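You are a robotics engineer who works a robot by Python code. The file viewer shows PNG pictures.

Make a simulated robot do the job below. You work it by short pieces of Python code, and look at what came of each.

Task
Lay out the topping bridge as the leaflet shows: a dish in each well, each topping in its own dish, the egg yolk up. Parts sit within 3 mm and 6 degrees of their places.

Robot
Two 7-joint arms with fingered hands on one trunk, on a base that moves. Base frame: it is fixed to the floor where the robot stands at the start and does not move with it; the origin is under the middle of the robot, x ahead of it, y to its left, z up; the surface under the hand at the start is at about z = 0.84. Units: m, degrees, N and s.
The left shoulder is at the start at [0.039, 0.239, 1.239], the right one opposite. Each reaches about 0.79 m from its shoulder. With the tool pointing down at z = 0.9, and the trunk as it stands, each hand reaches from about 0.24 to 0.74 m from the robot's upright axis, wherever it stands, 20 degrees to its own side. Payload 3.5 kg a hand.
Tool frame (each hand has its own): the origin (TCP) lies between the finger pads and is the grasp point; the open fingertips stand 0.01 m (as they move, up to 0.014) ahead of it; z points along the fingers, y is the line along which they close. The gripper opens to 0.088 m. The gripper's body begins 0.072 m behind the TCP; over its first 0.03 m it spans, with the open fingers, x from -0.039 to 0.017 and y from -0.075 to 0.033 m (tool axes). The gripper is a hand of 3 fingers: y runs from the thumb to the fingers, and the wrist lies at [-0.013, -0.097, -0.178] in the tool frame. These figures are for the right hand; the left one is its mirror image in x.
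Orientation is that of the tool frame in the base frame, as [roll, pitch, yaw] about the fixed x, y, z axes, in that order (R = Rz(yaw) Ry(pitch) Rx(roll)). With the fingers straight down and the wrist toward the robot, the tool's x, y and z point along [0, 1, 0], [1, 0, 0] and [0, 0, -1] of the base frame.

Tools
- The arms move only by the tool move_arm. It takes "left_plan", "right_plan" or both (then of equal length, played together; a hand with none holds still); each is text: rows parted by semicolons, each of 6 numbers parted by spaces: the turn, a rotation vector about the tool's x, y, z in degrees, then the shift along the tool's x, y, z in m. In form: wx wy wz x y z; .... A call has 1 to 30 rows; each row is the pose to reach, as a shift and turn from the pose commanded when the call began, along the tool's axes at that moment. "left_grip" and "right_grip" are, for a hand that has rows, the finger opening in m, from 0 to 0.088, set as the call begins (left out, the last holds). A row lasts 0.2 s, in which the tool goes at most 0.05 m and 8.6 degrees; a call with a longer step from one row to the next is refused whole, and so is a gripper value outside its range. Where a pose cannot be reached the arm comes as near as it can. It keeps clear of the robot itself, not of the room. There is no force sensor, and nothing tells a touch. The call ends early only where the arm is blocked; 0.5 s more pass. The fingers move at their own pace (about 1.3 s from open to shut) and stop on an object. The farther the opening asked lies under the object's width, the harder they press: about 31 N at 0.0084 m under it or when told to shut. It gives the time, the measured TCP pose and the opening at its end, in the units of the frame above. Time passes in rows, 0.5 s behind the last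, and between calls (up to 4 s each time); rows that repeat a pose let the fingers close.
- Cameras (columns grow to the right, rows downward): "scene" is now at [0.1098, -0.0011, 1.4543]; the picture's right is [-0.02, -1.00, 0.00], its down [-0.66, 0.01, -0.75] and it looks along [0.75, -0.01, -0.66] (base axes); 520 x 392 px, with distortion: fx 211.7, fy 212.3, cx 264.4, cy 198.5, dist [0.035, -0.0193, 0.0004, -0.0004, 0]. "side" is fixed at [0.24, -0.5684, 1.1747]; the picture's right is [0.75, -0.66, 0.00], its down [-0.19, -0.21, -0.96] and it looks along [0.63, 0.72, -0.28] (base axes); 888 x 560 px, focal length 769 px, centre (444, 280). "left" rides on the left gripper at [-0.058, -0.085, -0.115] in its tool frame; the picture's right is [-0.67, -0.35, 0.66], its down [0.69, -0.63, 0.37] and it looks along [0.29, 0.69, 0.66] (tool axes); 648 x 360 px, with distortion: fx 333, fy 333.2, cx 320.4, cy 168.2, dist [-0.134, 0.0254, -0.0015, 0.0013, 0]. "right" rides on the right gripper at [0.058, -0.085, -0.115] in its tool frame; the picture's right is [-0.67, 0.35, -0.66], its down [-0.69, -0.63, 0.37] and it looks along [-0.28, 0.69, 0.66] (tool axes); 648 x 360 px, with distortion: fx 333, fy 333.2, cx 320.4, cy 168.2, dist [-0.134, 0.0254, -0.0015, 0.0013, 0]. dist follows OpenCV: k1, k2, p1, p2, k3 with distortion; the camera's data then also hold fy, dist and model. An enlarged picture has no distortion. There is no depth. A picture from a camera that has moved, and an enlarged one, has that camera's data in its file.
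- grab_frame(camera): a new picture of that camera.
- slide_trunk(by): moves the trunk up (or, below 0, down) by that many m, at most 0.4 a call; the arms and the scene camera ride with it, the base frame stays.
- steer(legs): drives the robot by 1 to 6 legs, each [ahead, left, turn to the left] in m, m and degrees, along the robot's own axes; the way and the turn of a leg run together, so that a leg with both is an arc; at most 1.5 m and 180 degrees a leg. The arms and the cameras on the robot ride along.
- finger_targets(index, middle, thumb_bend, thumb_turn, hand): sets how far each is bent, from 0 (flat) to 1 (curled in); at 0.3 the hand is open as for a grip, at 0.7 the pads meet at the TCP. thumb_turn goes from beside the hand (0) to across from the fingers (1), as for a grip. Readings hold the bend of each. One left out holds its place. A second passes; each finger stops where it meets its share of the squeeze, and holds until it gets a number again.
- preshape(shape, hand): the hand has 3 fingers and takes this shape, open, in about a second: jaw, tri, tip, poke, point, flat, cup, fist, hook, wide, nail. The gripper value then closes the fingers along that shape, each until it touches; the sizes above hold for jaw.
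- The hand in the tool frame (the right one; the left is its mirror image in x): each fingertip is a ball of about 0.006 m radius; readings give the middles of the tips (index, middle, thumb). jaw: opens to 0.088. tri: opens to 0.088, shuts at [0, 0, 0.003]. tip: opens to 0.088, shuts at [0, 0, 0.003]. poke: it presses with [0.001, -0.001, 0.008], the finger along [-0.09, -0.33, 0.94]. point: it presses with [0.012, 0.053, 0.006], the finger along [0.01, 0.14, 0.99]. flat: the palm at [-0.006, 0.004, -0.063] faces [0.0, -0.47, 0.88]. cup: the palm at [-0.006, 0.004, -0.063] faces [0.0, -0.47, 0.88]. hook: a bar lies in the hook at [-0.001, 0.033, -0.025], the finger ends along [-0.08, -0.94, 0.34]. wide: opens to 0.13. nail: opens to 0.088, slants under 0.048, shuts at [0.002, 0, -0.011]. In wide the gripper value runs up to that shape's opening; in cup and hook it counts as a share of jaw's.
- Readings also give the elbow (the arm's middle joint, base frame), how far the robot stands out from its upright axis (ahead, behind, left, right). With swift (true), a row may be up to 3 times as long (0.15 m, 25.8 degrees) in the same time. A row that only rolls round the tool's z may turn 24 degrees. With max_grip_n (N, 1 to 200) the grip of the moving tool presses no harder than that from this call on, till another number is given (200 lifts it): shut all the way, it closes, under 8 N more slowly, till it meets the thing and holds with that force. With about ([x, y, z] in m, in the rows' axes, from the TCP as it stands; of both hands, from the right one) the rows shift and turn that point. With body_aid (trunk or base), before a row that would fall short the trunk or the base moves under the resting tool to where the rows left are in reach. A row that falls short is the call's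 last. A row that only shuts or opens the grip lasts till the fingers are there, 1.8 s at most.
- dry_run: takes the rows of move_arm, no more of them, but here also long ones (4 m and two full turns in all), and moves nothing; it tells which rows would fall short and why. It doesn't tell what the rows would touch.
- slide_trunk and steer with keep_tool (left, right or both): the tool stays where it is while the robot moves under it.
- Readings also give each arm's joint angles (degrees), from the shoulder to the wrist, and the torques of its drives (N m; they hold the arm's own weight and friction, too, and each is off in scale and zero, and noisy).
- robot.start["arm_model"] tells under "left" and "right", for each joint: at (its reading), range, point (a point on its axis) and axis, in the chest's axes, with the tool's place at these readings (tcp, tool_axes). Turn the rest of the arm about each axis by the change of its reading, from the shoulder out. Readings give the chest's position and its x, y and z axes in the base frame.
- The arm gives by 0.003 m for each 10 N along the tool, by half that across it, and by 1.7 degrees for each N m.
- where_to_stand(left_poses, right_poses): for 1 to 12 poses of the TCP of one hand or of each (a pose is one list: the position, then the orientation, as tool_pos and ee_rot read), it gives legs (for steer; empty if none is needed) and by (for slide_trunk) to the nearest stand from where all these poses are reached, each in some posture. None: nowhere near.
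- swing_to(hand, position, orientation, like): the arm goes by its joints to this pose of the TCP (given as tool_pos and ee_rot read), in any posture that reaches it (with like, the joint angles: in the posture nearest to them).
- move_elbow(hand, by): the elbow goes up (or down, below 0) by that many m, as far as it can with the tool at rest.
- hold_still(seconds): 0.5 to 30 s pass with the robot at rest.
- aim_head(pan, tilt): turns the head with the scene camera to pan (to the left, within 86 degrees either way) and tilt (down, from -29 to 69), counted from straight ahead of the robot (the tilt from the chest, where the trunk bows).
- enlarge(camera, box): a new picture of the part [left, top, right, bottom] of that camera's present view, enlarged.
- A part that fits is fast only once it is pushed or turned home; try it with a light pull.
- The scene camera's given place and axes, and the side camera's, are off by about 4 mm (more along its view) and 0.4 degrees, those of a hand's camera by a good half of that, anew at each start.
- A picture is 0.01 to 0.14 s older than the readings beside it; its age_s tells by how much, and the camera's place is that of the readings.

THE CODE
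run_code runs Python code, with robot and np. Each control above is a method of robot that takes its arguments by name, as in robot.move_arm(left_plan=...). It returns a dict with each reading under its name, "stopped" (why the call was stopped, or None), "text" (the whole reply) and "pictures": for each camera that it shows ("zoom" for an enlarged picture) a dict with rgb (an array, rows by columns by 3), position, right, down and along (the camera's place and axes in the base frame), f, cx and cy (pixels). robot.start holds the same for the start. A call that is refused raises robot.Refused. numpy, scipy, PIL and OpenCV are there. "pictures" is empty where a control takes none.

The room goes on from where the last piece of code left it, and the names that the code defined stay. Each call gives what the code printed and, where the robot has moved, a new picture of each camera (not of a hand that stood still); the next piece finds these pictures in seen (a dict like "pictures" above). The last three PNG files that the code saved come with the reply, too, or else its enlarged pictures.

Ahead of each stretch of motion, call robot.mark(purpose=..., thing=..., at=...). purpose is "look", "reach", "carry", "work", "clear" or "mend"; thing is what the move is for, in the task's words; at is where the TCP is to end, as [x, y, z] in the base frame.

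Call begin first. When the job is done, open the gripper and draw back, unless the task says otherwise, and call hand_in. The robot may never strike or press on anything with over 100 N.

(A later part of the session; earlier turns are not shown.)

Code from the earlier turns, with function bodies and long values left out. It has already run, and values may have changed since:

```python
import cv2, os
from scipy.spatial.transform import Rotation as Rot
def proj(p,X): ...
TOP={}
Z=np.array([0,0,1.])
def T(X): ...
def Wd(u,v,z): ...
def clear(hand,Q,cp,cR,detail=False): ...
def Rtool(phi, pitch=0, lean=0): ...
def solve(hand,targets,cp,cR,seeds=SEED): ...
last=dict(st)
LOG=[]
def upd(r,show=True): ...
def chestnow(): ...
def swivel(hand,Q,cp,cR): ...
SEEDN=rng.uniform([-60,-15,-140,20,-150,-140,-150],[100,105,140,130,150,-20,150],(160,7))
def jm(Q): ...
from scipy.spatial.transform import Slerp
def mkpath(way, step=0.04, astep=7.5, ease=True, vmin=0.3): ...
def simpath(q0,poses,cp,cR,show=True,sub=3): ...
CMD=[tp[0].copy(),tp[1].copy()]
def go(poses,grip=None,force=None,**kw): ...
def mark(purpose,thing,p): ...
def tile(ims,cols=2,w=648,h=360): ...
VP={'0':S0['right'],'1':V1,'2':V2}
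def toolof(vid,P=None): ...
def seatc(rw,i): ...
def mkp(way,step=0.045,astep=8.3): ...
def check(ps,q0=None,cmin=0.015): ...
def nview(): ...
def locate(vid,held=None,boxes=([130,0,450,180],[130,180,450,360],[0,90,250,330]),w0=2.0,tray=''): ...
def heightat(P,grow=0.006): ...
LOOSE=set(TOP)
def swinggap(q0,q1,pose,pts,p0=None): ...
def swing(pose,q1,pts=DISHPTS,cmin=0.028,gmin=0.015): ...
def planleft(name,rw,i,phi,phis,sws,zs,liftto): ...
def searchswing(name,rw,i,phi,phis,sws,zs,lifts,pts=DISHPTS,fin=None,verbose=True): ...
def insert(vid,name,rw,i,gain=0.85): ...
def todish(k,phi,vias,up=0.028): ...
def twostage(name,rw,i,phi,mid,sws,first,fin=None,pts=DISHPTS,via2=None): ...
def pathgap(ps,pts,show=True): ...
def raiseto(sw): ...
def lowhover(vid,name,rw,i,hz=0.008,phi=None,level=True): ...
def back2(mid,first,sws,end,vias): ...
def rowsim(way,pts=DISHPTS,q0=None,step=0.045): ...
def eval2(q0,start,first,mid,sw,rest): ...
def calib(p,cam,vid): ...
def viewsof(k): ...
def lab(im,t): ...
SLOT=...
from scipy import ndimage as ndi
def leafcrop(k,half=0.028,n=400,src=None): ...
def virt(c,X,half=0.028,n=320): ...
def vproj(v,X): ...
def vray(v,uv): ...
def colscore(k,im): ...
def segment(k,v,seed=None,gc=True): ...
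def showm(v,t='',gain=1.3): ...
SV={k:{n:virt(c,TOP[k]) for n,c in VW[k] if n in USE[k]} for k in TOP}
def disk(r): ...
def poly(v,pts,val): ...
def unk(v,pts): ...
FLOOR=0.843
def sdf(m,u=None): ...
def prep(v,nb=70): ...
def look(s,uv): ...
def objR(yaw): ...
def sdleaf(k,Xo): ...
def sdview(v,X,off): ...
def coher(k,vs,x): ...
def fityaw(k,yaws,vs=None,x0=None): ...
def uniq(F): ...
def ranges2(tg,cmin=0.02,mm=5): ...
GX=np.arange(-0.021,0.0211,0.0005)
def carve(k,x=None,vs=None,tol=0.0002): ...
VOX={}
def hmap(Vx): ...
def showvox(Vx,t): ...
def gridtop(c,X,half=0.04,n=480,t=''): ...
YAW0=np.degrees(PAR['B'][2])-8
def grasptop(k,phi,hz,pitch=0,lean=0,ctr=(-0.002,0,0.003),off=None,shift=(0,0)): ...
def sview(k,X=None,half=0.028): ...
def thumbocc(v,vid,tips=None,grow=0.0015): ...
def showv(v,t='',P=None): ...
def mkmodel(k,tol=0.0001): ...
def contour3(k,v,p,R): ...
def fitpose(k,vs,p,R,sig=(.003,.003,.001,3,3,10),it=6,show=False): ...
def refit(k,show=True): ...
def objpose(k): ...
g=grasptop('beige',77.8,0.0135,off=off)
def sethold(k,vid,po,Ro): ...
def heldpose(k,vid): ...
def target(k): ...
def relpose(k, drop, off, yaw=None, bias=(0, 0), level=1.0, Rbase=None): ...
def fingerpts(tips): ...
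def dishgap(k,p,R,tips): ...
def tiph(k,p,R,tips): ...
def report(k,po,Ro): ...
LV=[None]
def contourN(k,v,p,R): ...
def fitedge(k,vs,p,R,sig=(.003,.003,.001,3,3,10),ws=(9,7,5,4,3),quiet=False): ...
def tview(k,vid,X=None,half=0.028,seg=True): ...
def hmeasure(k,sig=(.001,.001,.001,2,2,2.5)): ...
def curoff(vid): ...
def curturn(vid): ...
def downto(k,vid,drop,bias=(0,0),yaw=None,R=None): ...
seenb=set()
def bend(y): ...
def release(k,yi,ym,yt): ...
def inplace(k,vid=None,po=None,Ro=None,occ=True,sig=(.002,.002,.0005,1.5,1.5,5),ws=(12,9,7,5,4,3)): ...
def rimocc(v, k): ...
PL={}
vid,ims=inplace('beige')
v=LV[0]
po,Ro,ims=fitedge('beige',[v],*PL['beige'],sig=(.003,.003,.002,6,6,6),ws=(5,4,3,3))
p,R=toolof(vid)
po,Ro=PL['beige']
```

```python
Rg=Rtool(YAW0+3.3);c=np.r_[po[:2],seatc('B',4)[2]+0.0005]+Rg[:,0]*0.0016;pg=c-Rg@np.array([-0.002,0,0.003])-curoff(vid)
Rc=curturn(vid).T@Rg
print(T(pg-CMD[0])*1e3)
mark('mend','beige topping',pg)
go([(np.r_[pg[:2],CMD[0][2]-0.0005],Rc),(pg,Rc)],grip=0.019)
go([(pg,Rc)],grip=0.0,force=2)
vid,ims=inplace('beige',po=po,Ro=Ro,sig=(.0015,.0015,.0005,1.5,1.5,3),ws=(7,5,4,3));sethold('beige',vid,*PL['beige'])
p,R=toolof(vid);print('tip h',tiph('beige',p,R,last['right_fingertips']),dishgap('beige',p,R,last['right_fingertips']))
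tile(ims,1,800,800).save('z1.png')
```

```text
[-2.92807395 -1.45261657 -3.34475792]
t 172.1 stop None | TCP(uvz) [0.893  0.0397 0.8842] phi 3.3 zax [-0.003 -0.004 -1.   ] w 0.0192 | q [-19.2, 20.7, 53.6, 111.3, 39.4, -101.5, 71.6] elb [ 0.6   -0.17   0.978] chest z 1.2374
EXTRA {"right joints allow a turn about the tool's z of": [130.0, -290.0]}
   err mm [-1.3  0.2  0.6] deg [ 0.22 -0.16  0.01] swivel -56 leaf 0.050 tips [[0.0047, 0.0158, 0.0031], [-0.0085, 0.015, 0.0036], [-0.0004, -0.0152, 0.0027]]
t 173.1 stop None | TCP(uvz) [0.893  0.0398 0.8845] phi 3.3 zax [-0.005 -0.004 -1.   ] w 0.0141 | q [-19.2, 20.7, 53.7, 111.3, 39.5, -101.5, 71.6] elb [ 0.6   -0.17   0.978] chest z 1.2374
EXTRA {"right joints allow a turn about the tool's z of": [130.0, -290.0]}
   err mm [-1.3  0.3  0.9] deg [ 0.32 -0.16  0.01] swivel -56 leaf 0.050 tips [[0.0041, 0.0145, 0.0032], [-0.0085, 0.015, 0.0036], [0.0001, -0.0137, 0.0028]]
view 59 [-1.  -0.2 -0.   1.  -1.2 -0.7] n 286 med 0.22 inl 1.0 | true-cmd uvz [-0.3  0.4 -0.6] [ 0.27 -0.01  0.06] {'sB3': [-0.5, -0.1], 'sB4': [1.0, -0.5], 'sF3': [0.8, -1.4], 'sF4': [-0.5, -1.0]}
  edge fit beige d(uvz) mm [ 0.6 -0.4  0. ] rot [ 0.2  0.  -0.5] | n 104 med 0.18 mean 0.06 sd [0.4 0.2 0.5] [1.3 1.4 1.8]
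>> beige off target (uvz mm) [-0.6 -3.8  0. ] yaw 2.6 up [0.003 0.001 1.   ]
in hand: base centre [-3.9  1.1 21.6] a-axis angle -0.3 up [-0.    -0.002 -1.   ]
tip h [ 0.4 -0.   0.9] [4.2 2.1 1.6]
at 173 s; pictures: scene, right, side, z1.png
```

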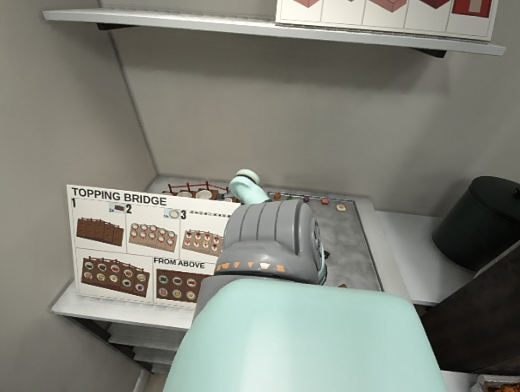

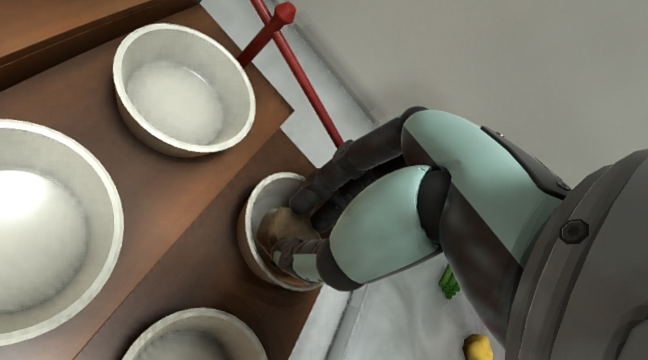

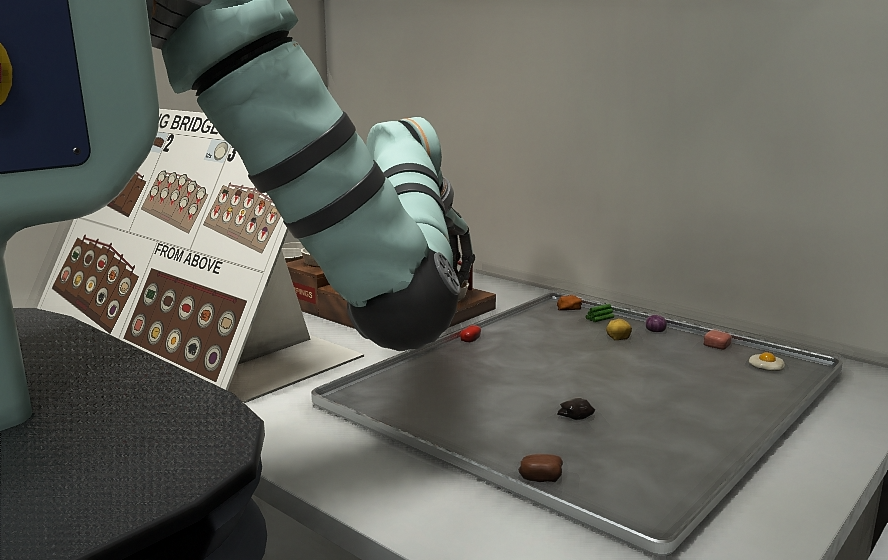

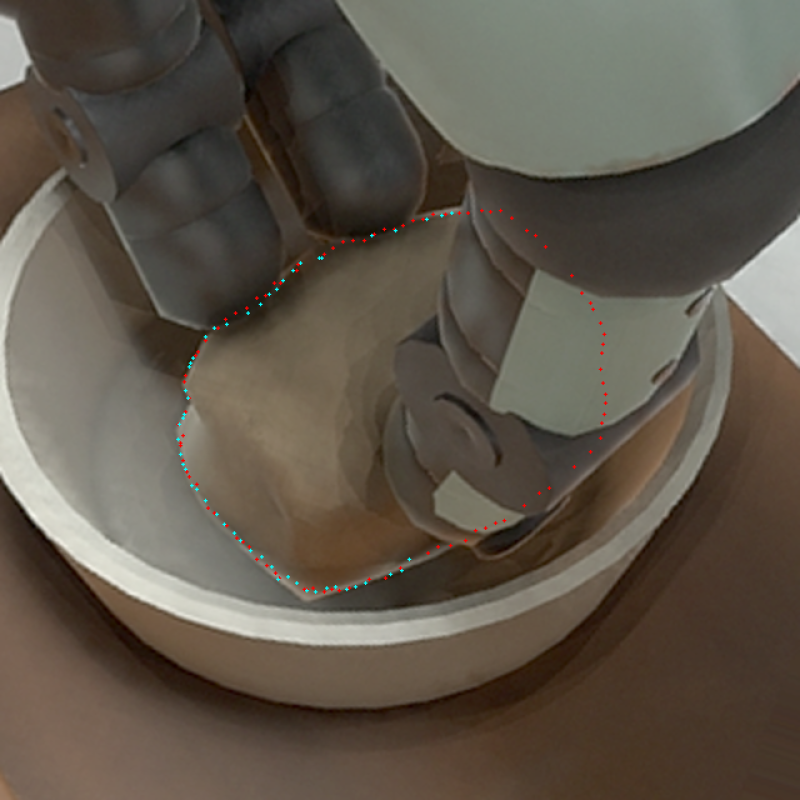

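```python
p,Rn=relpose('beige',0.0,curoff(vid));Rn=curturn(vid).T@Rn;print(T(p-CMD[0])*1e3)
mark('mend','beige topping',p)
sl=Slerp([0,1],Rot.from_matrix([CMD[1],Rn]))
go([((p+CMD[0])/2+Z*0.0007,sl(.5).as_matrix()),(p,Rn)])
po,Ro=target('beige'),objR(YAW0)
vid,ims=inplace('beige',po=po,Ro=Ro,sig=(.002,.002,.0007,1.5,1.5,3),ws=(9,7,5,4,3));sethold('beige',vid,*PL['beige'])
p,R=toolof(vid);print('tip h',tiph('beige',p,R,last['right_fingertips']),dishgap('beige',p,R,last['right_fingertips']),dishgap('beige',p,R,[[.005,.016,.003],[-.009,.016,.003],[0,-.016,.003]]))
tile(ims,1,800,800).save('z1.png')
```

```text
[ 0.74507327  3.8739155  -0.03382772]
t 173.9 stop None | TCP(uvz) [0.8955 0.0424 0.884 ] phi 0.7 zax [ 0.002  0.    -1.   ] w 0.0146 | q [-17.6, 20.4, 53.5, 111.1, 37.5, -103.0, 74.0] elb [ 0.597 -0.159  0.975] chest z 1.2374
EXTRA {"right joints allow a turn about the tool's z of": [130.0, -290.0]}
   err mm [ 0.5 -1.   0.4] deg [ 0.08 -0.01 -0.03] swivel -58 leaf 0.047 tips [[0.0041, 0.0145, 0.0032], [-0.0087, 0.0137, 0.0037], [0.0001, -0.0137, 0.0028]]
view 60 [ 1.   0.1 -0.1  0.8 -0.7 -1.3] n 277 med 0.19 inl 0.99 | true-cmd uvz [-0.6  0.5 -0.5] [ 0.01  0.01 -0.14] {'sB3': [-0.5, -0.1], 'sB4': [1.0, -0.5], 'sF3': [0.8, -1.4], 'sF4': [-0.5, -1.0]}
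  edge fit beige d(uvz) mm [-0.2 -0.2 -0.1] rot [ 0.1  0.1 -0.7] | n 82 med 0.12 mean 0.05 sd [0.6 0.2 0.7] [1.3 1.4 1.8]
>> beige off target (uvz mm) [-0.2 -0.2 -0.1] yaw -0.7 up [ 0.002 -0.001  1.   ]
in hand: base centre [-4.2  1.  21.7] a-axis angle -1.2 up [-0.001  0.005 -1.   ]
tip h [ 0.5 -0.   0.8] [2.1 4.4 1.3] [ 0.4  2.3 -0.9]
at 174 s; pictures: scene, right, side, z1.png
```

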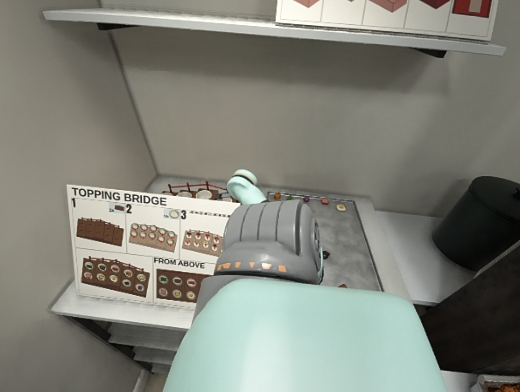

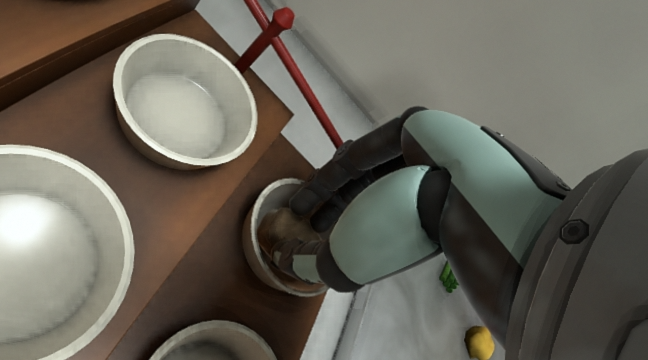

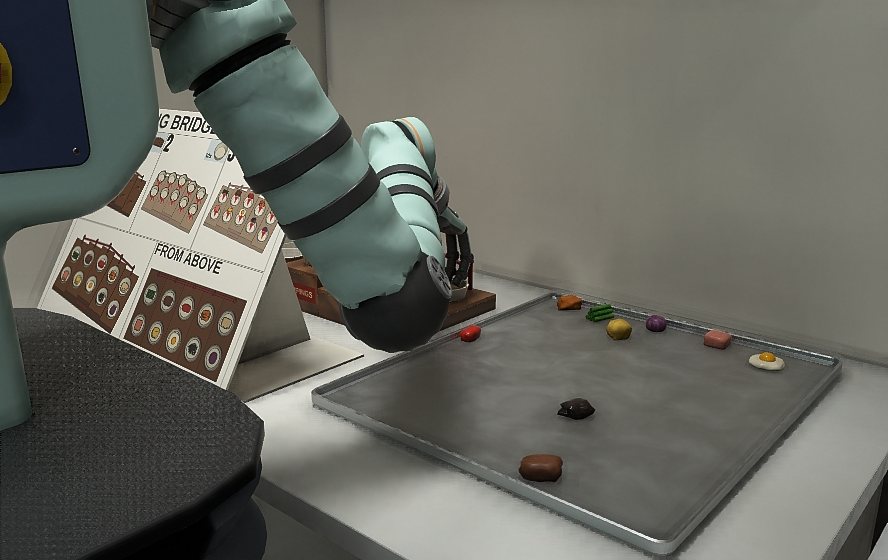

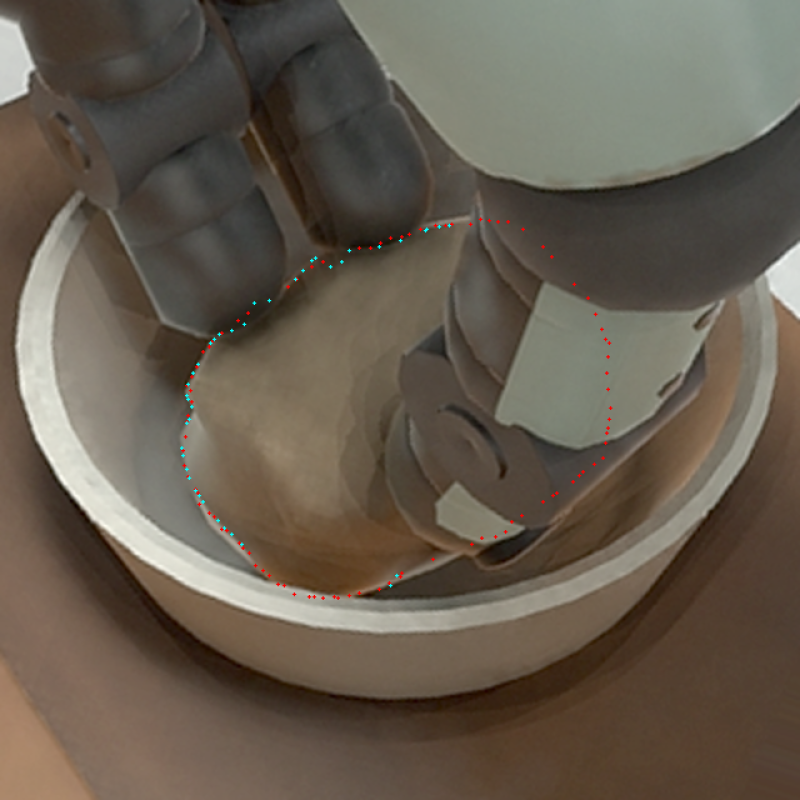

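```python
cp,cR=chestnow()
am=robot.start['arm_model']['right'];print([j['range'] for j in (am['joints'] if 'joints' in am else am) ] if 1 else 0)
def alltable(pose,cmin=0.015):
    Q,c=solve('right',[pose],cp,cR,SEEDN);q=Q[0][c[0]>-0.5]
    if not len(q): print('none');return
    D=clear('right',q,cp,cR,True);cc=np.min([D[n] for n in D if n!='table'],0);s=swivel('right',q,cp,cR)
    for br in(-1,1):
        m=(np.sign(q[:,5])==br)&(q[:,1]<112)&(abs(s)<80);o=[]
        for t in range(-75,61,15):
            if not m.any():break
            j=np.where(m)[0][np.argmin(abs(s[m]-t)+(jm(q[m])<4)*4)]
            if abs(s[j]-t)<8:o.append('%d:c%.0f j%d %s'%(s[j],cc[j]*1000,jm(q[j:j+1])[0],q[j,4:].round(0).astype(int).tolist()))
        print('  br',br,' | '.join(o))
for ph,pt in((-77,0),(-77,-15),(103,0)):
    print(ph,pt);alltable(grasptop('red',ph,0.012,pt))
for ph,pt in((0,0),(0,-15),(180,0),(180,-10)):
    print('B2',ph,pt);alltable((seatc('B',2),Rtool(ph,pt)))
g=grasptop('red',-77,0.012)
qq=simpath(last['right_joint angles'],mkp([tuple(CMD),(CMD[0]+Z*0.035,CMD[1]),(g[0]+Z*0.04,g[1]),g]),cp,cR)
```

```text
Traceback (most recent call last):
  File "code151", line 2, in <module>
    am=robot.start['arm_model']['right'];print([j['range'] for j in (am['joints'] if 'joints' in am else am) ] if 1 else 0)
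                                                ~^^^^^^^^^
TypeError: string indices must be integers, not 'str'
at 174 s; pictures: none, as the robot has not moved
```

```python
print(str(am)[:1500])
def alltable(pose,cmin=0.015):
    Q,c=solve('right',[pose],cp,cR,SEEDN);q=Q[0][c[0]>-0.5]
    if not len(q): print('none');return
    D=clear('right',q,cp,cR,True);cc=np.min([D[n] for n in D if n!='table'],0);s=swivel('right',q,cp,cR)
    for br in(-1,1):
        m=(np.sign(q[:,5])==br)&(q[:,1]<112)&(abs(s)<80);o=[]
        for t in range(-75,61,15):
            if not m.any():break
            j=np.where(m)[0][np.argmin(abs(s[m]-t)+(jm(q[m])<4)*4)]
            if abs(s[j]-t)<8:o.append('%d:c%.0f j%d %s'%(s[j],cc[j]*1000,jm(q[j:j+1])[0],q[j,4:].round(0).astype(int).tolist()))
        print('  br',br,' | '.join(o))
for ph,pt in((-77,0),(-77,-15),(103,0)):
    print(ph,pt);alltable(grasptop('red',ph,0.012,pt))
for ph,pt in((0,0),(0,-15),(180,0),(180,-10)):
    print('B2',ph,pt);alltable((seatc('B',2),Rtool(ph,pt)))
g=grasptop('red',-77,0.012)
qq=simpath(last['right_joint angles'],mkp([tuple(CMD),(CMD[0]+Z*0.035,CMD[1]),(g[0]+Z*0.04,g[1]),g]),cp,cR)
```

```text
{'at': [101.31, 64.26, -81.53, 117.09, -135.77, 88.89, -126.43], 'range': [[-66.0, 170.0], [-23.0, 147.0], [-147.0, 147.0], [2.0, 144.0], [-164.0, 164.0], [-164.0, 164.0], [-172.0, 172.0]], 'point': [[0.0367, -0.1734, 0.001], [0.0562, -0.2337, 0.0238], [0.1165, -0.2934, 0.055], [0.2767, -0.4115, 0.1301], [0.3305, -0.3321, 0.1318], [0.3893, -0.1476, 0.1145], [0.4249, -0.1475, 0.0726]], 'axis': [[-0.0008, -0.9554, 0.2952], [0.1986, -0.2895, -0.9364], [0.667, -0.6601, 0.3456], [-0.3022, 0.1842, 0.9353], [0.3026, 0.949, -0.0892], [-0.2071, 0.515, -0.8318], [0.6476, 0.0008, -0.762]], 'slides': [False, False, False, False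, False, False, False], 'tcp': [0.4964, -0.1347, -0.0574], 'tool_axes': [[-0.0001, 1.0, 0.001], [0.9983, 0.0001, 0.0586], [0.0586, 0.001, -0.9983]]}
-77 0
  br -1 -16:c68 j8 [102, -156, -149] | 3:c69 j16 [100, -132, -155] | 9:c69 j15 [100, -125, -156] | 29:c69 j11 [101, -103, -160] | 47:c68 j8 [103, -85, -163] | 59:c62 j5 [105, -73, -166]
  br 1 -10:c68 j3 [161, 148, -91] | 19:c69 j9 [-155, 114, -53] | 58:c63 j13 [-116, 74, -27]
-77 -15
  br -1 
  br 1 -27:c81 j3 [161, 141, -102] | 21:c81 j5 [-142, 93, -50]
103 0
  br -1 -73:c91 j17 [114, -147, -27] | -60:c124 j34 [112, -130, -34] | -46:c126 j35 [113, -113, -40] | -36:c126 j29 [114, -104, -43] | -12:c126 j15 [120, -80, -53] | -5:c126 j11 [123, -73, -56] | 11:c126 j4 [133, -59, -66]
  br 1 -42:c126 j26 [-137, 109, 68] | 11:c126 j3 [-78, 58, 82]
B2 0 0
  br -1 -75:c-37 j46 [26, -114, 80] | -59:c3 j46 [38, -116, 93] | -46:c24 j46 [46, -115, 103] | -33:c36 j47 [54, -112, 111] | -16:c46 j47 [61, -105, 120] | 0:c55 j45 [67, -95, 127] | 18:c55 j39 [71, -84, 132] | 33:c55 j35 [73, -73, 136] | 44:c55 j31 [72, -64, 140]
  br 1 -32:c36 j3 [161, 112, -141] | 18:c55 j6 [-158, 84, -96] | 32:c55 j15 [-148, 74, -85] | 45:c55 j21 [-143, 63, -74] | 52:c54 j9 [-141, 57, -68]
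B2 0 -15
  br -1 -74:c-38 j36 [47, -128, 86] | -56:c-0 j39 [59, -125, 97] | -49:c10 j42 [64, -122, 101] | -31:c27 j50 [72, -113, 107] | -10:c49 j52 [80, -99, 111] | 0:c62 j50 [84, -91, 112] | 21:c89 j50 [90, -74, 113] | 29:c89 j50 [92, -68, 113] | 44:c60 j42 [96, -54, 112]
  br 1 -11:c48 j3 [-161, 99, -130] | 0:c61 j13 [-151, 91, -122] | 27:c93 j37 [-126, 69, -105] | 44:c60 j42 [-113, 54, -97] | 54:c52 j3 [-106, 44, -93]
B2 180 0
none
B2 180 -10
  br -1 -59:c-31 j7 [116, -157, -67] | -45:c-24 j18 [121, -145, -73] | -32:c-13 j27 [127, -136, -78] | -14:c5 j27 [136, -125, -85] | 3:c23 j16 [147, -115, -92] | 12:c32 j10 [153, -110, -96] | 22:c41 j4 [160, -106, -100]
  br 1 -15:c4 j31 [-133, 126, 7] | 15:c35 j41 [-95, 109, 13] | 30:c49 j41 [-78, 103, 13] | 44:c62 j42 [-62, 97, 10] | 64:c64 j27 [-41, 93, 5]
[0.895 0.043 0.907] [ -16.   22.   55.  113.   40. -109.   75.] err 0.000 sw -59 leaf 0.039
[0.894 0.042 0.919] [ -13.   21.   57.  114.   40. -116.   80.] err 0.000 sw -63 leaf 0.032
[0.891 0.036 0.918] [ -10.   20.   58.  115.   36. -121.   86.] err 0.000 sw -67 leaf 0.024
[0.885 0.027 0.918] [  -7.   17.   60.  115.   33. -126.   92.] err 0.000 sw -71 leaf 0.016
[0.877 0.014 0.917] [  -4.   15.   62.  116.   30. -131.   97.] err 0.000 sw -76 leaf 0.003
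[ 0.869 -0.     0.916] [  -1.   13.   65.  117.   27. -135.  101.] err 0.000 sw -80 leaf -0.008
[ 0.86  -0.015  0.914] [   1.   11.   67.  117.   23. -138.  106.] err 0.000 sw -83 leaf -0.016
[ 0.851 -0.028  0.911] [   4.    9.   70.  117.   20. -141.  110.] err 0.000 sw -87 leaf -0.024
[ 0.844 -0.04   0.908] [   6.    8.   74.  117.   17. -144.  114.] err 0.000 sw -91 leaf -0.033
[ 0.839 -0.048  0.905] [   9.    8.   77.  115.   14. -146.  119.] err 0.000 sw -94 leaf -0.043
[ 0.837 -0.053  0.9  ] [  13.    9.   80.  113.   10. -147.  124.] err 0.000 sw -98 leaf -0.050
[ 0.836 -0.053  0.877] [  12.    8.   79.  109.    9. -144.  127.] err 0.000 sw -97 leaf -0.051
[ 0.836 -0.053  0.859] [  10.    7.   78.  107.    9. -141.  128.] err 0.000 sw -96 leaf -0.045
at 174 s; pictures: none, as the robot has not moved
```

```python
def brief_table(pose):
    Q,c=solve('right',[pose],cp,cR,SEEDN);q=Q[0][c[0]>-0.5]
    if not len(q): return 'none'
    D=clear('right',q,cp,cR,True);ks=[n for n in D if n!='table'];A_=np.array([D[n] for n in ks]);cc=A_.min(0);s=swivel('right',q,cp,cR);m=(q[:,5]<0)&(q[:,1]<112)&(abs(s)<80);o=[]
    for t in range(-45,46,10):
        if not m.any():break
        j=np.where(m)[0][np.argmin(abs(s[m]-t)+(jm(q[m])<4)*4)]
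        if abs(s[j]-t)<6:o.append('%d:%s%.0f j%d'%(s[j],ks[A_[:,j].argmin()][0],cc[j]*1000,jm(q[j:j+1])[0]))
    return ' '.join(o)+(' q4=%d'%q[m][0,3] if m.any() else '')
for w in(('B',2),('B',3)):
  for ph in(165,180):
    for pt,ln in((0,0),(-6,0),(-12,0),(-18,0),(-6,-8),(-6,8)):
        print(w,ph,pt,ln,brief_table((seatc(*w),Rtool(ph,pt,ln))))
```

```text
('B', 2) 165 0 0 -44:l-3 j20 -34:l0 j20 -21:l4 j20 -12:l8 j14 -3:l11 j7 0:l12 j5 47:l31 j3 q4=23
('B', 2) 165 -6 0 -46:l-22 j24 -35:l-13 j31 -26:l-5 j31 -13:l7 j23 -6:l13 j18 5:l24 j10 11:l29 j6 q4=40
('B', 2) 165 -12 0 -42:l-21 j30 -35:l-13 j35 -24:l-1 j37 -14:l11 j31 -4:l22 j25 3:l31 j20 15:l43 j12 26:l54 j4 q4=50
('B', 2) 165 -18 0 -40:l-18 j33 -34:l-10 j38 -23:l4 j42 -15:l14 j39 -2:l30 j32 6:l42 j26 14:l51 j21 25:l63 j14 35:l75 j6 39:l79 j3 q4=57
('B', 2) 165 -6 -8 -44:l-16 j32 -34:l-5 j36 -26:l5 j32 -14:l17 j25 -6:l25 j21 7:l39 j11 15:l46 j5 q4=49
('B', 2) 165 -6 8 -44:l2 j19 -34:l4 j19 -27:l6 j19 -15:l10 j19 -3:l13 j14 5:l17 j7 10:l19 j3 q4=22
('B', 2) 180 0 0 none
('B', 2) 180 -6 0 -45:l-13 j17 -34:l-7 j23 -24:l-1 j28 -16:l4 j24 -5:l11 j17 4:l19 j10 14:l26 j3 q4=33
('B', 2) 180 -12 0 -45:l-26 j19 -35:l-17 j26 -24:l-5 j34 -13:l7 j29 -3:l18 j23 4:l27 j18 14:l37 j12 24:l47 j5 q4=47
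('B', 2) 180 -18 0 -44:l-26 j22 -33:l-13 j32 -24:l-1 j39 -15:l10 j37 -5:l23 j32 2:l33 j28 15:l49 j20 26:l61 j13 35:l72 j6 40:l78 j3 q4=56
('B', 2) 180 -6 -8 -44:l-21 j22 -34:l-12 j29 -25:l-3 j28 -14:l7 j22 -8:l13 j18 3:l24 j10 12:l31 j5 q4=42
('B', 2) 180 -6 8 -45:l16 j9 -31:l16 j9 -21:l16 j9 -15:l16 j4 -4:l16 j9 q4=11
('B', 3) 165 0 0 -44:l-2 j15 -35:l6 j22 -25:l14 j23 -14:l23 j18 -7:l28 j14 3:b31 j7 10:b31 j3 q4=44
('B', 3) 165 -6 0 -44:l8 j19 -34:l18 j28 -27:l25 j31 -14:l36 j25 -5:l44 j21 1:l49 j17 15:b49 j8 21:b49 j4 q4=53
('B', 3) 165 -12 0 -45:l15 j21 -35:l26 j31 -24:l36 j37 -15:l45 j33 -4:l56 j28 15:b68 j17 26:b68 j9 35:b68 j3 q4=61
('B', 3) 165 -18 0 -46:l21 j23 -34:l34 j35 -23:l45 j43 -15:l53 j40 -6:l62 j37 12:l79 j27 25:b88 j19 35:b88 j11 45:s85 j3 q4=68
('B', 3) 165 -6 -8 -44:l27 j27 -34:l37 j35 -26:l43 j32 -15:l54 j27 -4:b56 j22 13:b56 j10 21:b56 j4 q4=59
('B', 3) 165 -6 8 -43:l-10 j12 -36:l-3 j19 -25:l7 j27 -16:l15 j25 -3:l26 j17 6:l33 j12 14:l39 j7 q4=45
('B', 3) 180 0 0 -43:l-14 j3 -34:l-6 j12 -26:l-1 j17 -14:l8 j16 -5:l15 j11 9:l24 j3 10:l25 j3 q4=38
('B', 3) 180 -6 0 -46:l-6 j5 -35:l5 j17 -24:l15 j26 -14:l25 j24 -5:l32 j20 10:l45 j11 15:l48 j8 22:b50 j4 q4=50
('B', 3) 180 -12 0 -48:l4 j7 -35:l17 j22 -25:l27 j32 -15:l37 j32 -5:l46 j28 8:l59 j20 18:l67 j15 24:b70 j11 36:b70 j3 q4=59
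('B', 3) 180 -18 0 -43:l19 j18 -34:l28 j27 -25:l38 j37 -15:l47 j39 -6:l57 j36 5:l68 j30 23:l83 j20 34:b90 j13 44:s86 j5 q4=68
('B', 3) 180 -6 -8 -46:l10 j13 -35:l20 j24 -22:l32 j27 -14:l39 j24 -3:l48 j19 0:b50 j17 15:b50 j7 20:b50 j4 q4=54
('B', 3) 180 -6 8 -34:l-9 j11 -25:l-1 j19 -16:l7 j24 -5:l17 j19 0:l20 j17 14:l33 j8 21:l38 j4 q4=45
at 174 s; pictures: none, as the robot has not moved
```

```python
up=(CMD[0]+Z*0.034+Wd(-0.008,-0.008,0),Rtool(2))
ps=[tuple(CMD),(CMD[0]+Z*0.006+CMD[1][:,1]*0.0004,CMD[1]),(CMD[0]+Z*0.022,CMD[1]),up];assert check(ps)
mark('clear','beige topping',up[0]);go(ps,grip=0.019)
vid,ims=inplace('beige',po=target('beige'),Ro=objR(YAW0),ws=(9,7,5,4,3))
tile(ims,1,800,800).save('z1.png')
def morev(ks,vid):
    out={}
    for k in ks:
        uv=proj(VP[vid],TOP[k])[0];d=TOP[k]-VP[vid]['position']
        if 10<uv[0]<630 and 10<uv[1]<350 and d@VP[vid]['along']/np.linalg.norm(d)>0.6: out[k]=tview(k,vid)
    if out: tile([showm(v,k) for k,v in out.items()],len(out),320,320).save('z2.png')
    return out
NEW=morev(LOOSE,vid)
```

```text
4 rows; pred q [ -17.   21.   57.  117.   44. -111.   74.] sw -59 jm 27 {'leaf': 0.034, 'table': 0.038} every row is in reach
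t 175.7 stop None | TCP(uvz) [0.8874 0.0351 0.9196] phi 1.9 zax [ 0.003  0.002 -1.   ] w 0.0175 | q [-17.4, 20.4, 57.4, 117.2, 43.9, -111.6, 74.4] elb [ 0.599 -0.16   0.978] chest z 1.2373
EXTRA {"right joints allow a turn about the tool's z of": [140.0, -300.0]}
   err mm [ 0.4 -0.2  2. ] deg [-0.2  0.1  0.1] swivel -59 leaf 0.034 tips [[0.0043, 0.0157, 0.0031], [-0.0089, 0.0156, 0.0037], [-0.0005, -0.0157, 0.0032]]
view 61 [-0.4 -0.3  0.6  0.4 -1.3 -0.9] n 398 med 0.21 inl 0.97 | true-cmd uvz [-1.2  0.4  0.2] [-0.18  0.23  0.05] {'sB3': [-0.5, -0.2], 'sB4': [0.9, -0.5], 'sF3': [0.9, -1.5], 'sF4': [-0.4, -1.0]}
  edge fit beige d(uvz) mm [ 0.2 -0.5  0. ] rot [0.  0.2 2.6] | n 155 med 0.12 mean -0.03 sd [0.3 0.2 0.5] [1.3 1.4 1.4]
>> beige off target (uvz mm) [ 0.2 -0.4  0. ] yaw 2.6 up [ 0.004 -0.001  1.   ]
at 176 s; pictures: scene, right, side, z1.png, z2.png
```

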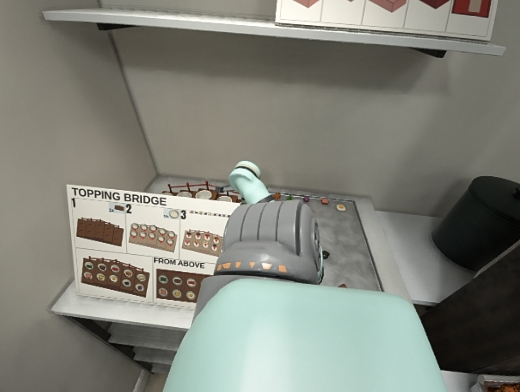

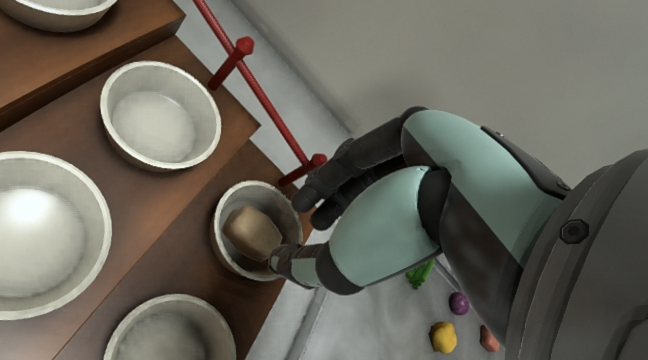

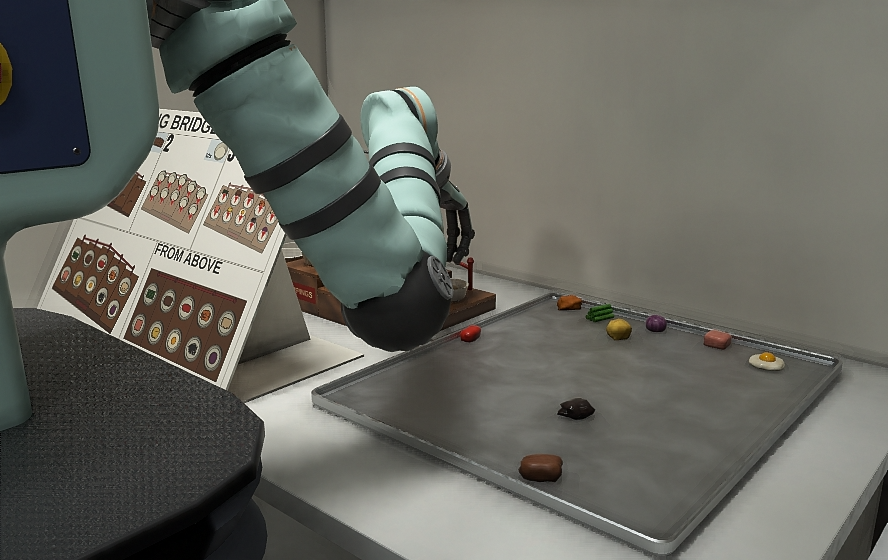

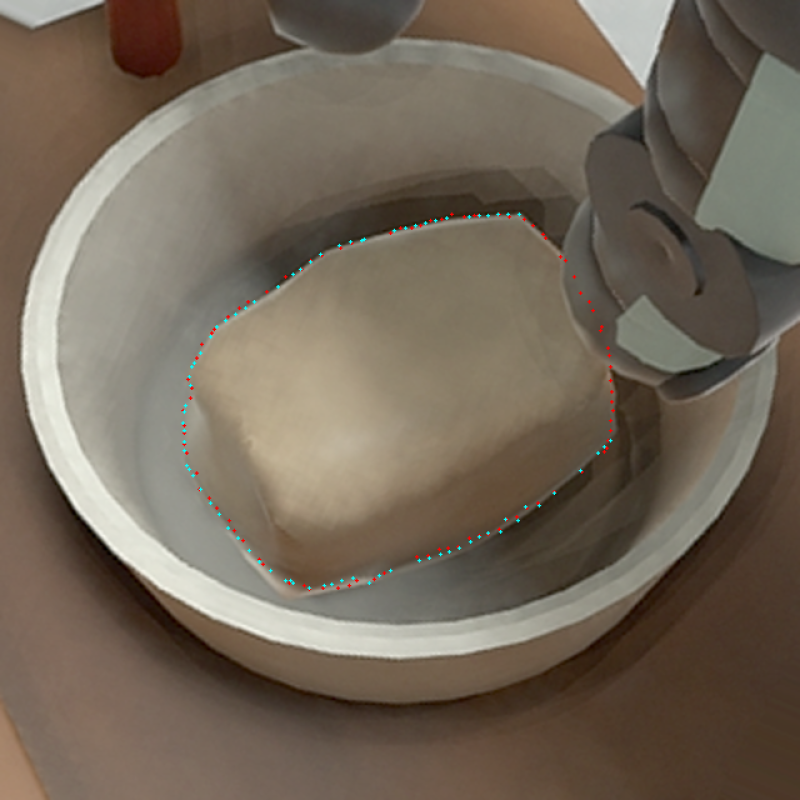

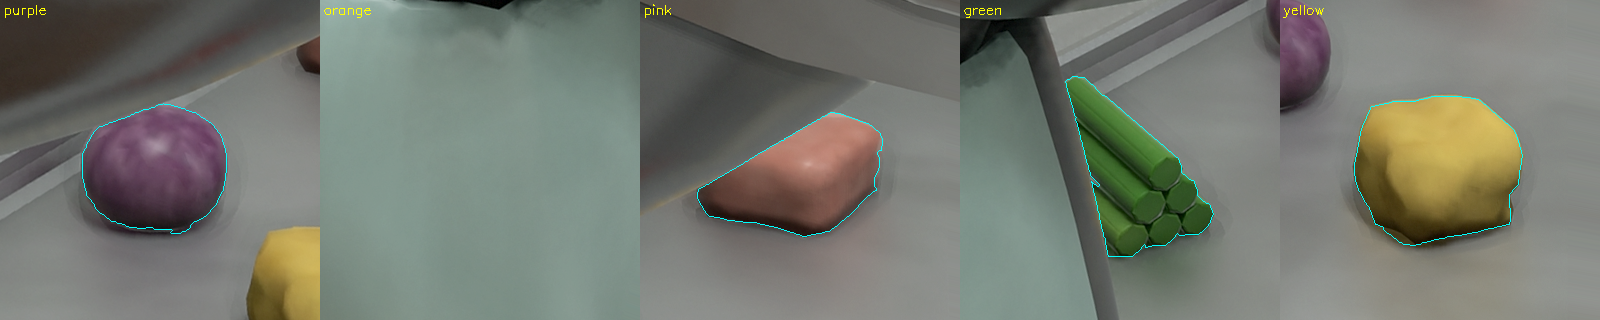

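```python
SV['yellow'][vid]=NEW['yellow'];prep(NEW['yellow'])
print([(round(float(c),1),round(float(x[2]),1)) for c,x in uniq(fityaw('yellow',(-125,-110,-95,50,70,90)))])
mkmodel('red')
Vx=VOX['red'];print([(z,(GX[Vx[42,:,int(z*2)]][[0,-1]]*1e3).round(1).tolist()) for z in(3,6,9,12)])
def raypts(p,R,tips): return (p+fingerpts(np.array(tips))@R.T)
def traygap(p,R,tips):
    X=T(raypts(p,R,tips).reshape(-1,3)).reshape(len(tips),-1,3);z=X[...,2];f=np.clip((z-FLOOR)/0.0105,0,1)
    gl=(-0.043+0.003*f)-X[...,1];gb=(1.027+0.0025*f)-X[...,0];g=np.minimum(gl,gb);up=z-0.8535
    g=np.where(up>0,np.hypot(np.maximum(g,0),up),g);return (g.min(1)*1e3).round(1),((z.min(1)-FLOOR)*1e3).round(1)
def jawtips(w): y=w/2+0.0062;return [[.005,y,.003],[-.009,y,.003],[0,-y,.003]]
g=grasptop('red',3,0.0095,ctr=(0.0035,0,0.003),off=np.zeros(3));print(traygap(*g,jawtips(0.041)))
cp,cR=chestnow()
g=grasptop('red',3,0.0095,ctr=(0.0035,0,0.003));hov=(g[0]+Z*0.035,g[1])
s2=(Wd(0.85,-0.10,0)+Z*g[0][2],Rtool(80))
way=[tuple(CMD),hov,g,(g[0]+Wd(0.003,-0.02,0.005),Rtool(15)),(s2[0]+Z*0.004,s2[1]),s2,(s2[0]+Z*0.022,s2[1]),(s2[0]+Z*0.025,Rtool(0)),(s2[0],Rtool(0)),(s2[0]+Z*0.04,Rtool(0)),(Wd(0.885,0.05,0.945),Rtool(0)),(seatc('B',2)+Z*0.035,Rtool(0)),(seatc('B',2),Rtool(0))]
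q=np.array(last['right_joint angles'])
for a,b in zip(way[:-1],way[1:]):
    qq=simpath(q,mkp([a,b]),cp,cR,show=False);q=qq[-1];D=clear('right',qq,cp,cR,True);print(T(b[0]).round(3),q.round(0),'sw %.0f'%swivel('right',q[None],cp,cR)[0],{k:round(float(v.min()),3) for k,v in D.items() if v.min()<0.06})
```

```text
[(2.9, -114.6), (3.3, 63.7), (6.8, 86.8)]
[(3, [-15.5, 17.0]), (6, [-16.5, 17.5]), (9, [-16.5, 16.5]), (12, [-15.0, 14.5])]
(array([ 3.7, 17.7, 11.5]), array([1.3, 1.3, 1.3]))
[ 0.835 -0.057  0.892] [-33.   6.  59. 127.  44. -97.  66.] sw -48 {'leaf': 0.032, 'table': 0.047}
[ 0.835 -0.057  0.856] [-33.   4.  56. 123.  37. -88.  62.] sw -48 {'leaf': 0.052, 'table': 0.012}
[ 0.838 -0.077  0.861] [-41.   6.  55. 121.  47. -77.  48.] sw -37 {'table': 0.013}
[ 0.85 -0.1   0.86] [-55.  26.  52.  95. 112. -68. -42.] sw -12 {'table': 0.016}
[ 0.85  -0.1    0.856] [-54.  26.  52.  94. 112. -68. -42.] sw -12 {'table': 0.012}
[ 0.85  -0.1    0.878] [-57.  27.  53.  97. 113. -69. -40.] sw -11 {'table': 0.024}
[ 0.85  -0.1    0.882] [-43.   9.  56. 122.  45. -87.  68.] sw -36 {'table': 0.034}
[ 0.85  -0.1    0.856] [-42.   8.  54. 119.  40. -82.  66.] sw -36 {'table': 0.012}
[ 0.85  -0.1    0.896] [-43.  10.  58. 124.  48. -90.  69.] sw -36 {'table': 0.034}
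[0.885 0.05  0.945] [ -20.   28.   52.  118.   52. -120.   89.] sw -52 {'leaf': 0.026, 'table': 0.059}
[0.894 0.194 0.95 ] [   2.   37.   38.  101.   44. -125.   97.] sw -60 {'leaf': 0.004}
[0.894 0.194 0.915] [  -1.   37.   35.   98.   40. -117.   97.] sw -56 {'leaf': 0.01}
at 176 s; pictures: none, as the robot has not moved
```

```python
ps=mkp([tuple(CMD),(Wd(0.86,-0.01,0.912),Rtool(2)),hov]);assert check(ps)
mark('reach','red topping',g[0]);go(ps,grip=0.041)
vid=nview()
try: locate(vid,w0=3.0,boxes=([0,0,300,200],))
except Exception as ex: print('no bridge view',ex)
v=thumbocc(tview('red',vid),vid);vr1=v
pp,RR,ims=fitedge('red',[v],*objpose('red'),sig=(.002,.002,.0005,.3,.3,3))
tile(ims+[showv(v)],2,640,640).save('z1.png')
NEW=morev(LOOSE-{'red'},vid)
```

```text
4 rows; pred q [-33.   6.  59. 127.  44. -97.  65.] sw -49 jm 17 {'leaf': 0.028, 'table': 0.047} every row is in reach
t 177.4 stop None | TCP(uvz) [ 0.8345 -0.0565  0.8916] phi 2.8 zax [-0.     0.002 -1.   ] w 0.0394 | q [-40.5, 11.4, 52.7, 126.8, 44.8, -93.4, 73.4] elb [ 0.538 -0.273  1.02 ] chest z 1.2369
EXTRA {"right joints allow a turn about the tool's z of": [170.0, -290.0]}
   err mm [-0.2  0.3  0.1] deg [-0.   0.1  0.2] swivel -38 leaf 0.047 tips [[0.005, 0.0253, 0.0044], [-0.0093, 0.0263, 0.004], [-0.0005, -0.027, 0.0027]]
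view 62 [-0.6 -0.5  0.2  0.1 -0.6  0. ] n 186 med 0.2 inl 0.99 | true-cmd uvz [-0.3  1.3 -1.6] [-0.01  0.04  0.08] {'sB4': [0.8, -0.4], 'sF4': [-0.5, -0.7]}
  edge fit red d(uvz) mm [-0.2  0.2 -0.2] rot [-0.  0. -3.] | n 173 med 0.23 mean 0.12 sd [0.3 0.2 0.5] [0.3 0.3 0.9]
at 177 s; pictures: scene, right, side, z1.png, z2.png
```

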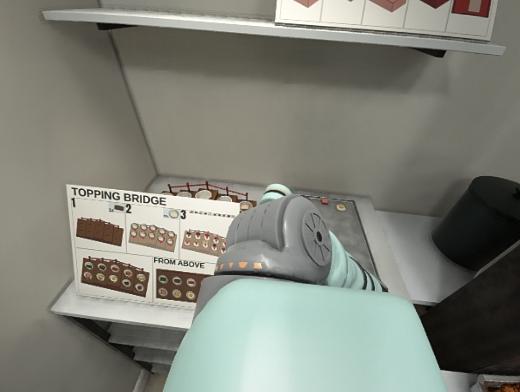

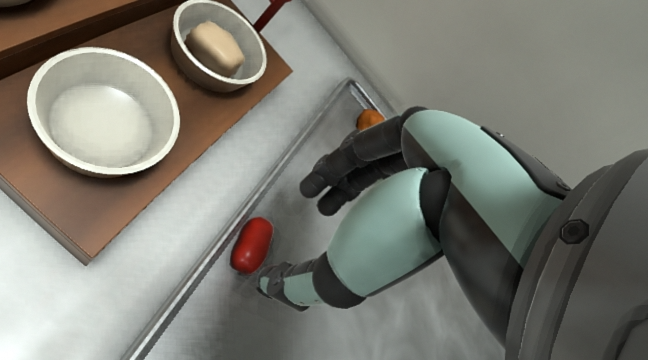

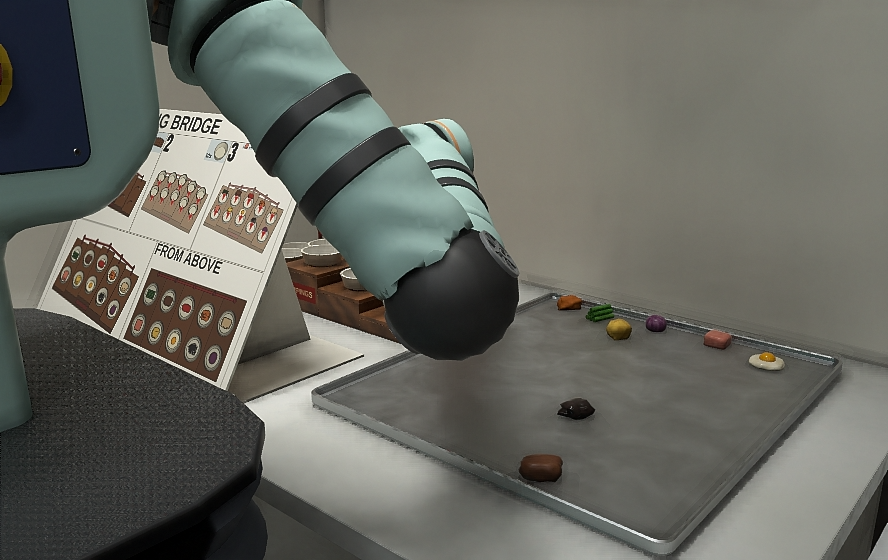

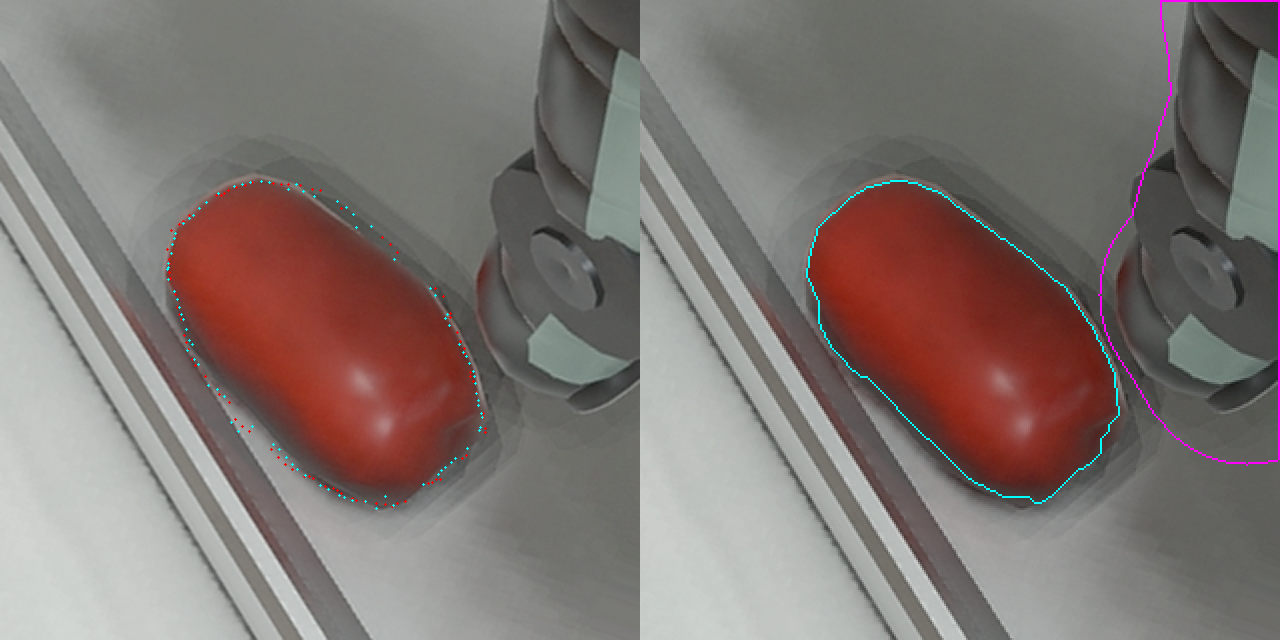

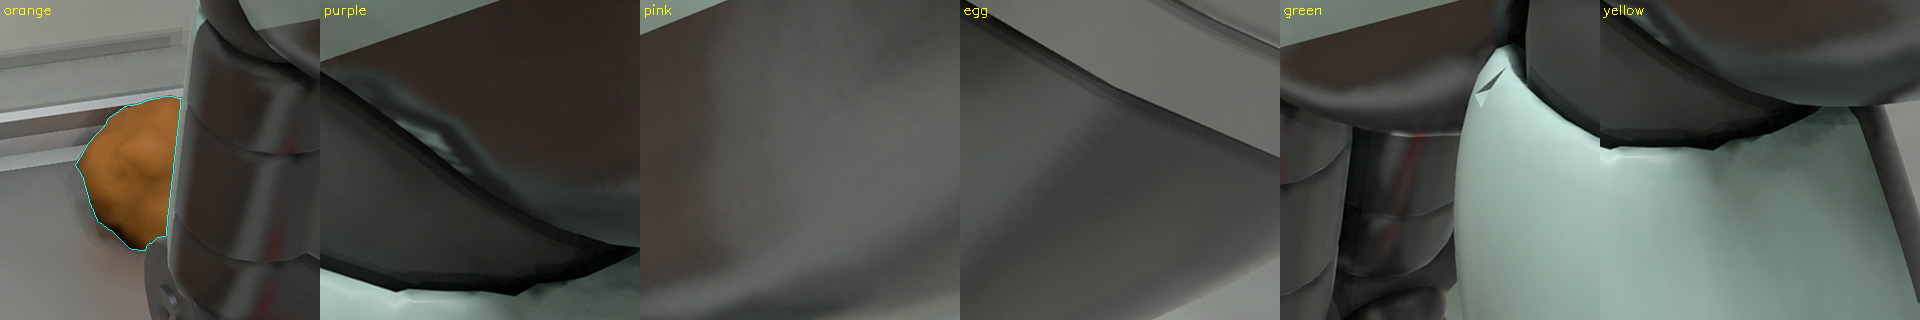

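```python
vo=NEW['orange'];unk(vo,[(183,0),(319,0),(319,319),(140,319),(144,256),(164,230),(178,95)]);prep(vo);SV['orange'][vid]=vo
print([(round(float(c),1),round(float(x[2]),1)) for c,x in uniq(fityaw('orange',(-135,-122,-110,45,57,70)))])
vr1['m']=ndi.binary_dilation(vr1['m'],iterations=2);poly(vr1,[(87,165),(100,190),(140,228),(165,248),(195,252),(215,238),(170,180)],1);vr1['u'][:]=False;SV['red'][vid]=vr1;refit('red')
print([(round(float(c),1),round(float(x[2]),1)) for c,x in uniq(fityaw('red',(-80,100)))])
vid2,ims=inplace('beige',vid=vid,po=PL['beige'][0],Ro=PL['beige'][1],occ=False,ws=(7,5,4,3))
tile(ims+[showm(vr1)],2,640,640).save('z1.png')
```

```text
[(0.4, -122.4), (1.4, 61.7), (1.5, 50.8)]
red cost 6.6 [ 0.8342 -0.0527] yaw -77.5 {'side': [0.0, 0.3], '0z': [0.1, 0.1], '18z': [0.3, 0.4], '25z': [-0.3, -0.8], '34z': [0.2, -0.9], '9': [-0.5, 0.1], '62': [-0.2, 0.2]}
[(6.6, -77.5), (8.6, 101.8)]
  edge fit beige d(uvz) mm [ 0.2  0.9 -0.1] rot [0.1 0.  1.7] | n 123 med 0.24 mean 0.07 sd [0.6 0.3 0.4] [1.3 1.5 1.8]
>> beige off target (uvz mm) [ 0.5  0.5 -0. ] yaw 4.3 up [ 0.005 -0.003  1.   ]
at 177 s; pictures: z1.png
```

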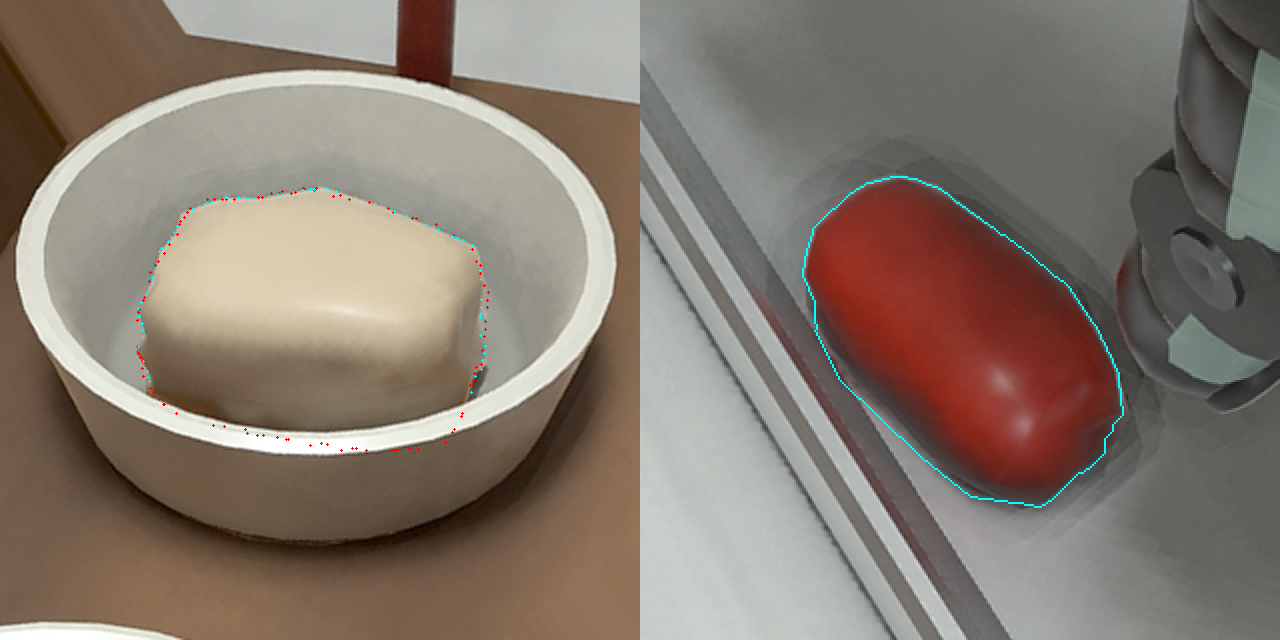

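```python
off=curoff(vid)*np.array([0.7,0.7,1])
g=grasptop('red',3,0.0097,ctr=(0.0032,0,0.003),off=off)
mark('reach','red topping',g[0]);go(mkpath([tuple(CMD),g],step=0.03))
vid=nview();va=thumbocc(tview('red',vid,seg=False),vid)
pa,Ra,i1=fitedge('red',[va],*objpose('red'),sig=(.002,.002,.001,.3,.3,1))
p,R=toolof(vid);print('object in tool',(R.T@(pa-p)*1e3).round(1),traygap(p-(pa-objpose('red')[0]),R,last['right_fingertips']))
tile(i1,1,640,640).save('z1.png')
```

```text
t 178.2 stop None | TCP(uvz) [ 0.8352 -0.0563  0.8582] phi 2.8 zax [-0. -0. -1.] w 0.0394 | q [-42.1, 11.9, 47.1, 122.2, 38.7, -85.2, 73.9] elb [ 0.535 -0.276  1.022] chest z 1.2375
EXTRA {"right joints allow a turn about the tool's z of": [170.0, -290.0]}
   err mm [0.7 0.5 0.9] deg [0.  0.  0.2] swivel -34 leaf 0.058 tips [[0.005, 0.0253, 0.0044], [-0.0093, 0.0263, 0.004], [-0.0005, -0.027, 0.0027]]
  edge fit red d(uvz) mm [-0.3 -1.  -1.2] rot [-0.  -0.  -0.5] | n 152 med 0.21 mean 0.16 sd [0.6 0.2 0.7] [0.3 0.3 0.8]
object in tool [ 2.   0.  14.3] (array([ 2.3, 16.7, 10.7]), array([1.7, 2. , 3.3]))
at 178 s; pictures: scene, right, side, z1.png
```

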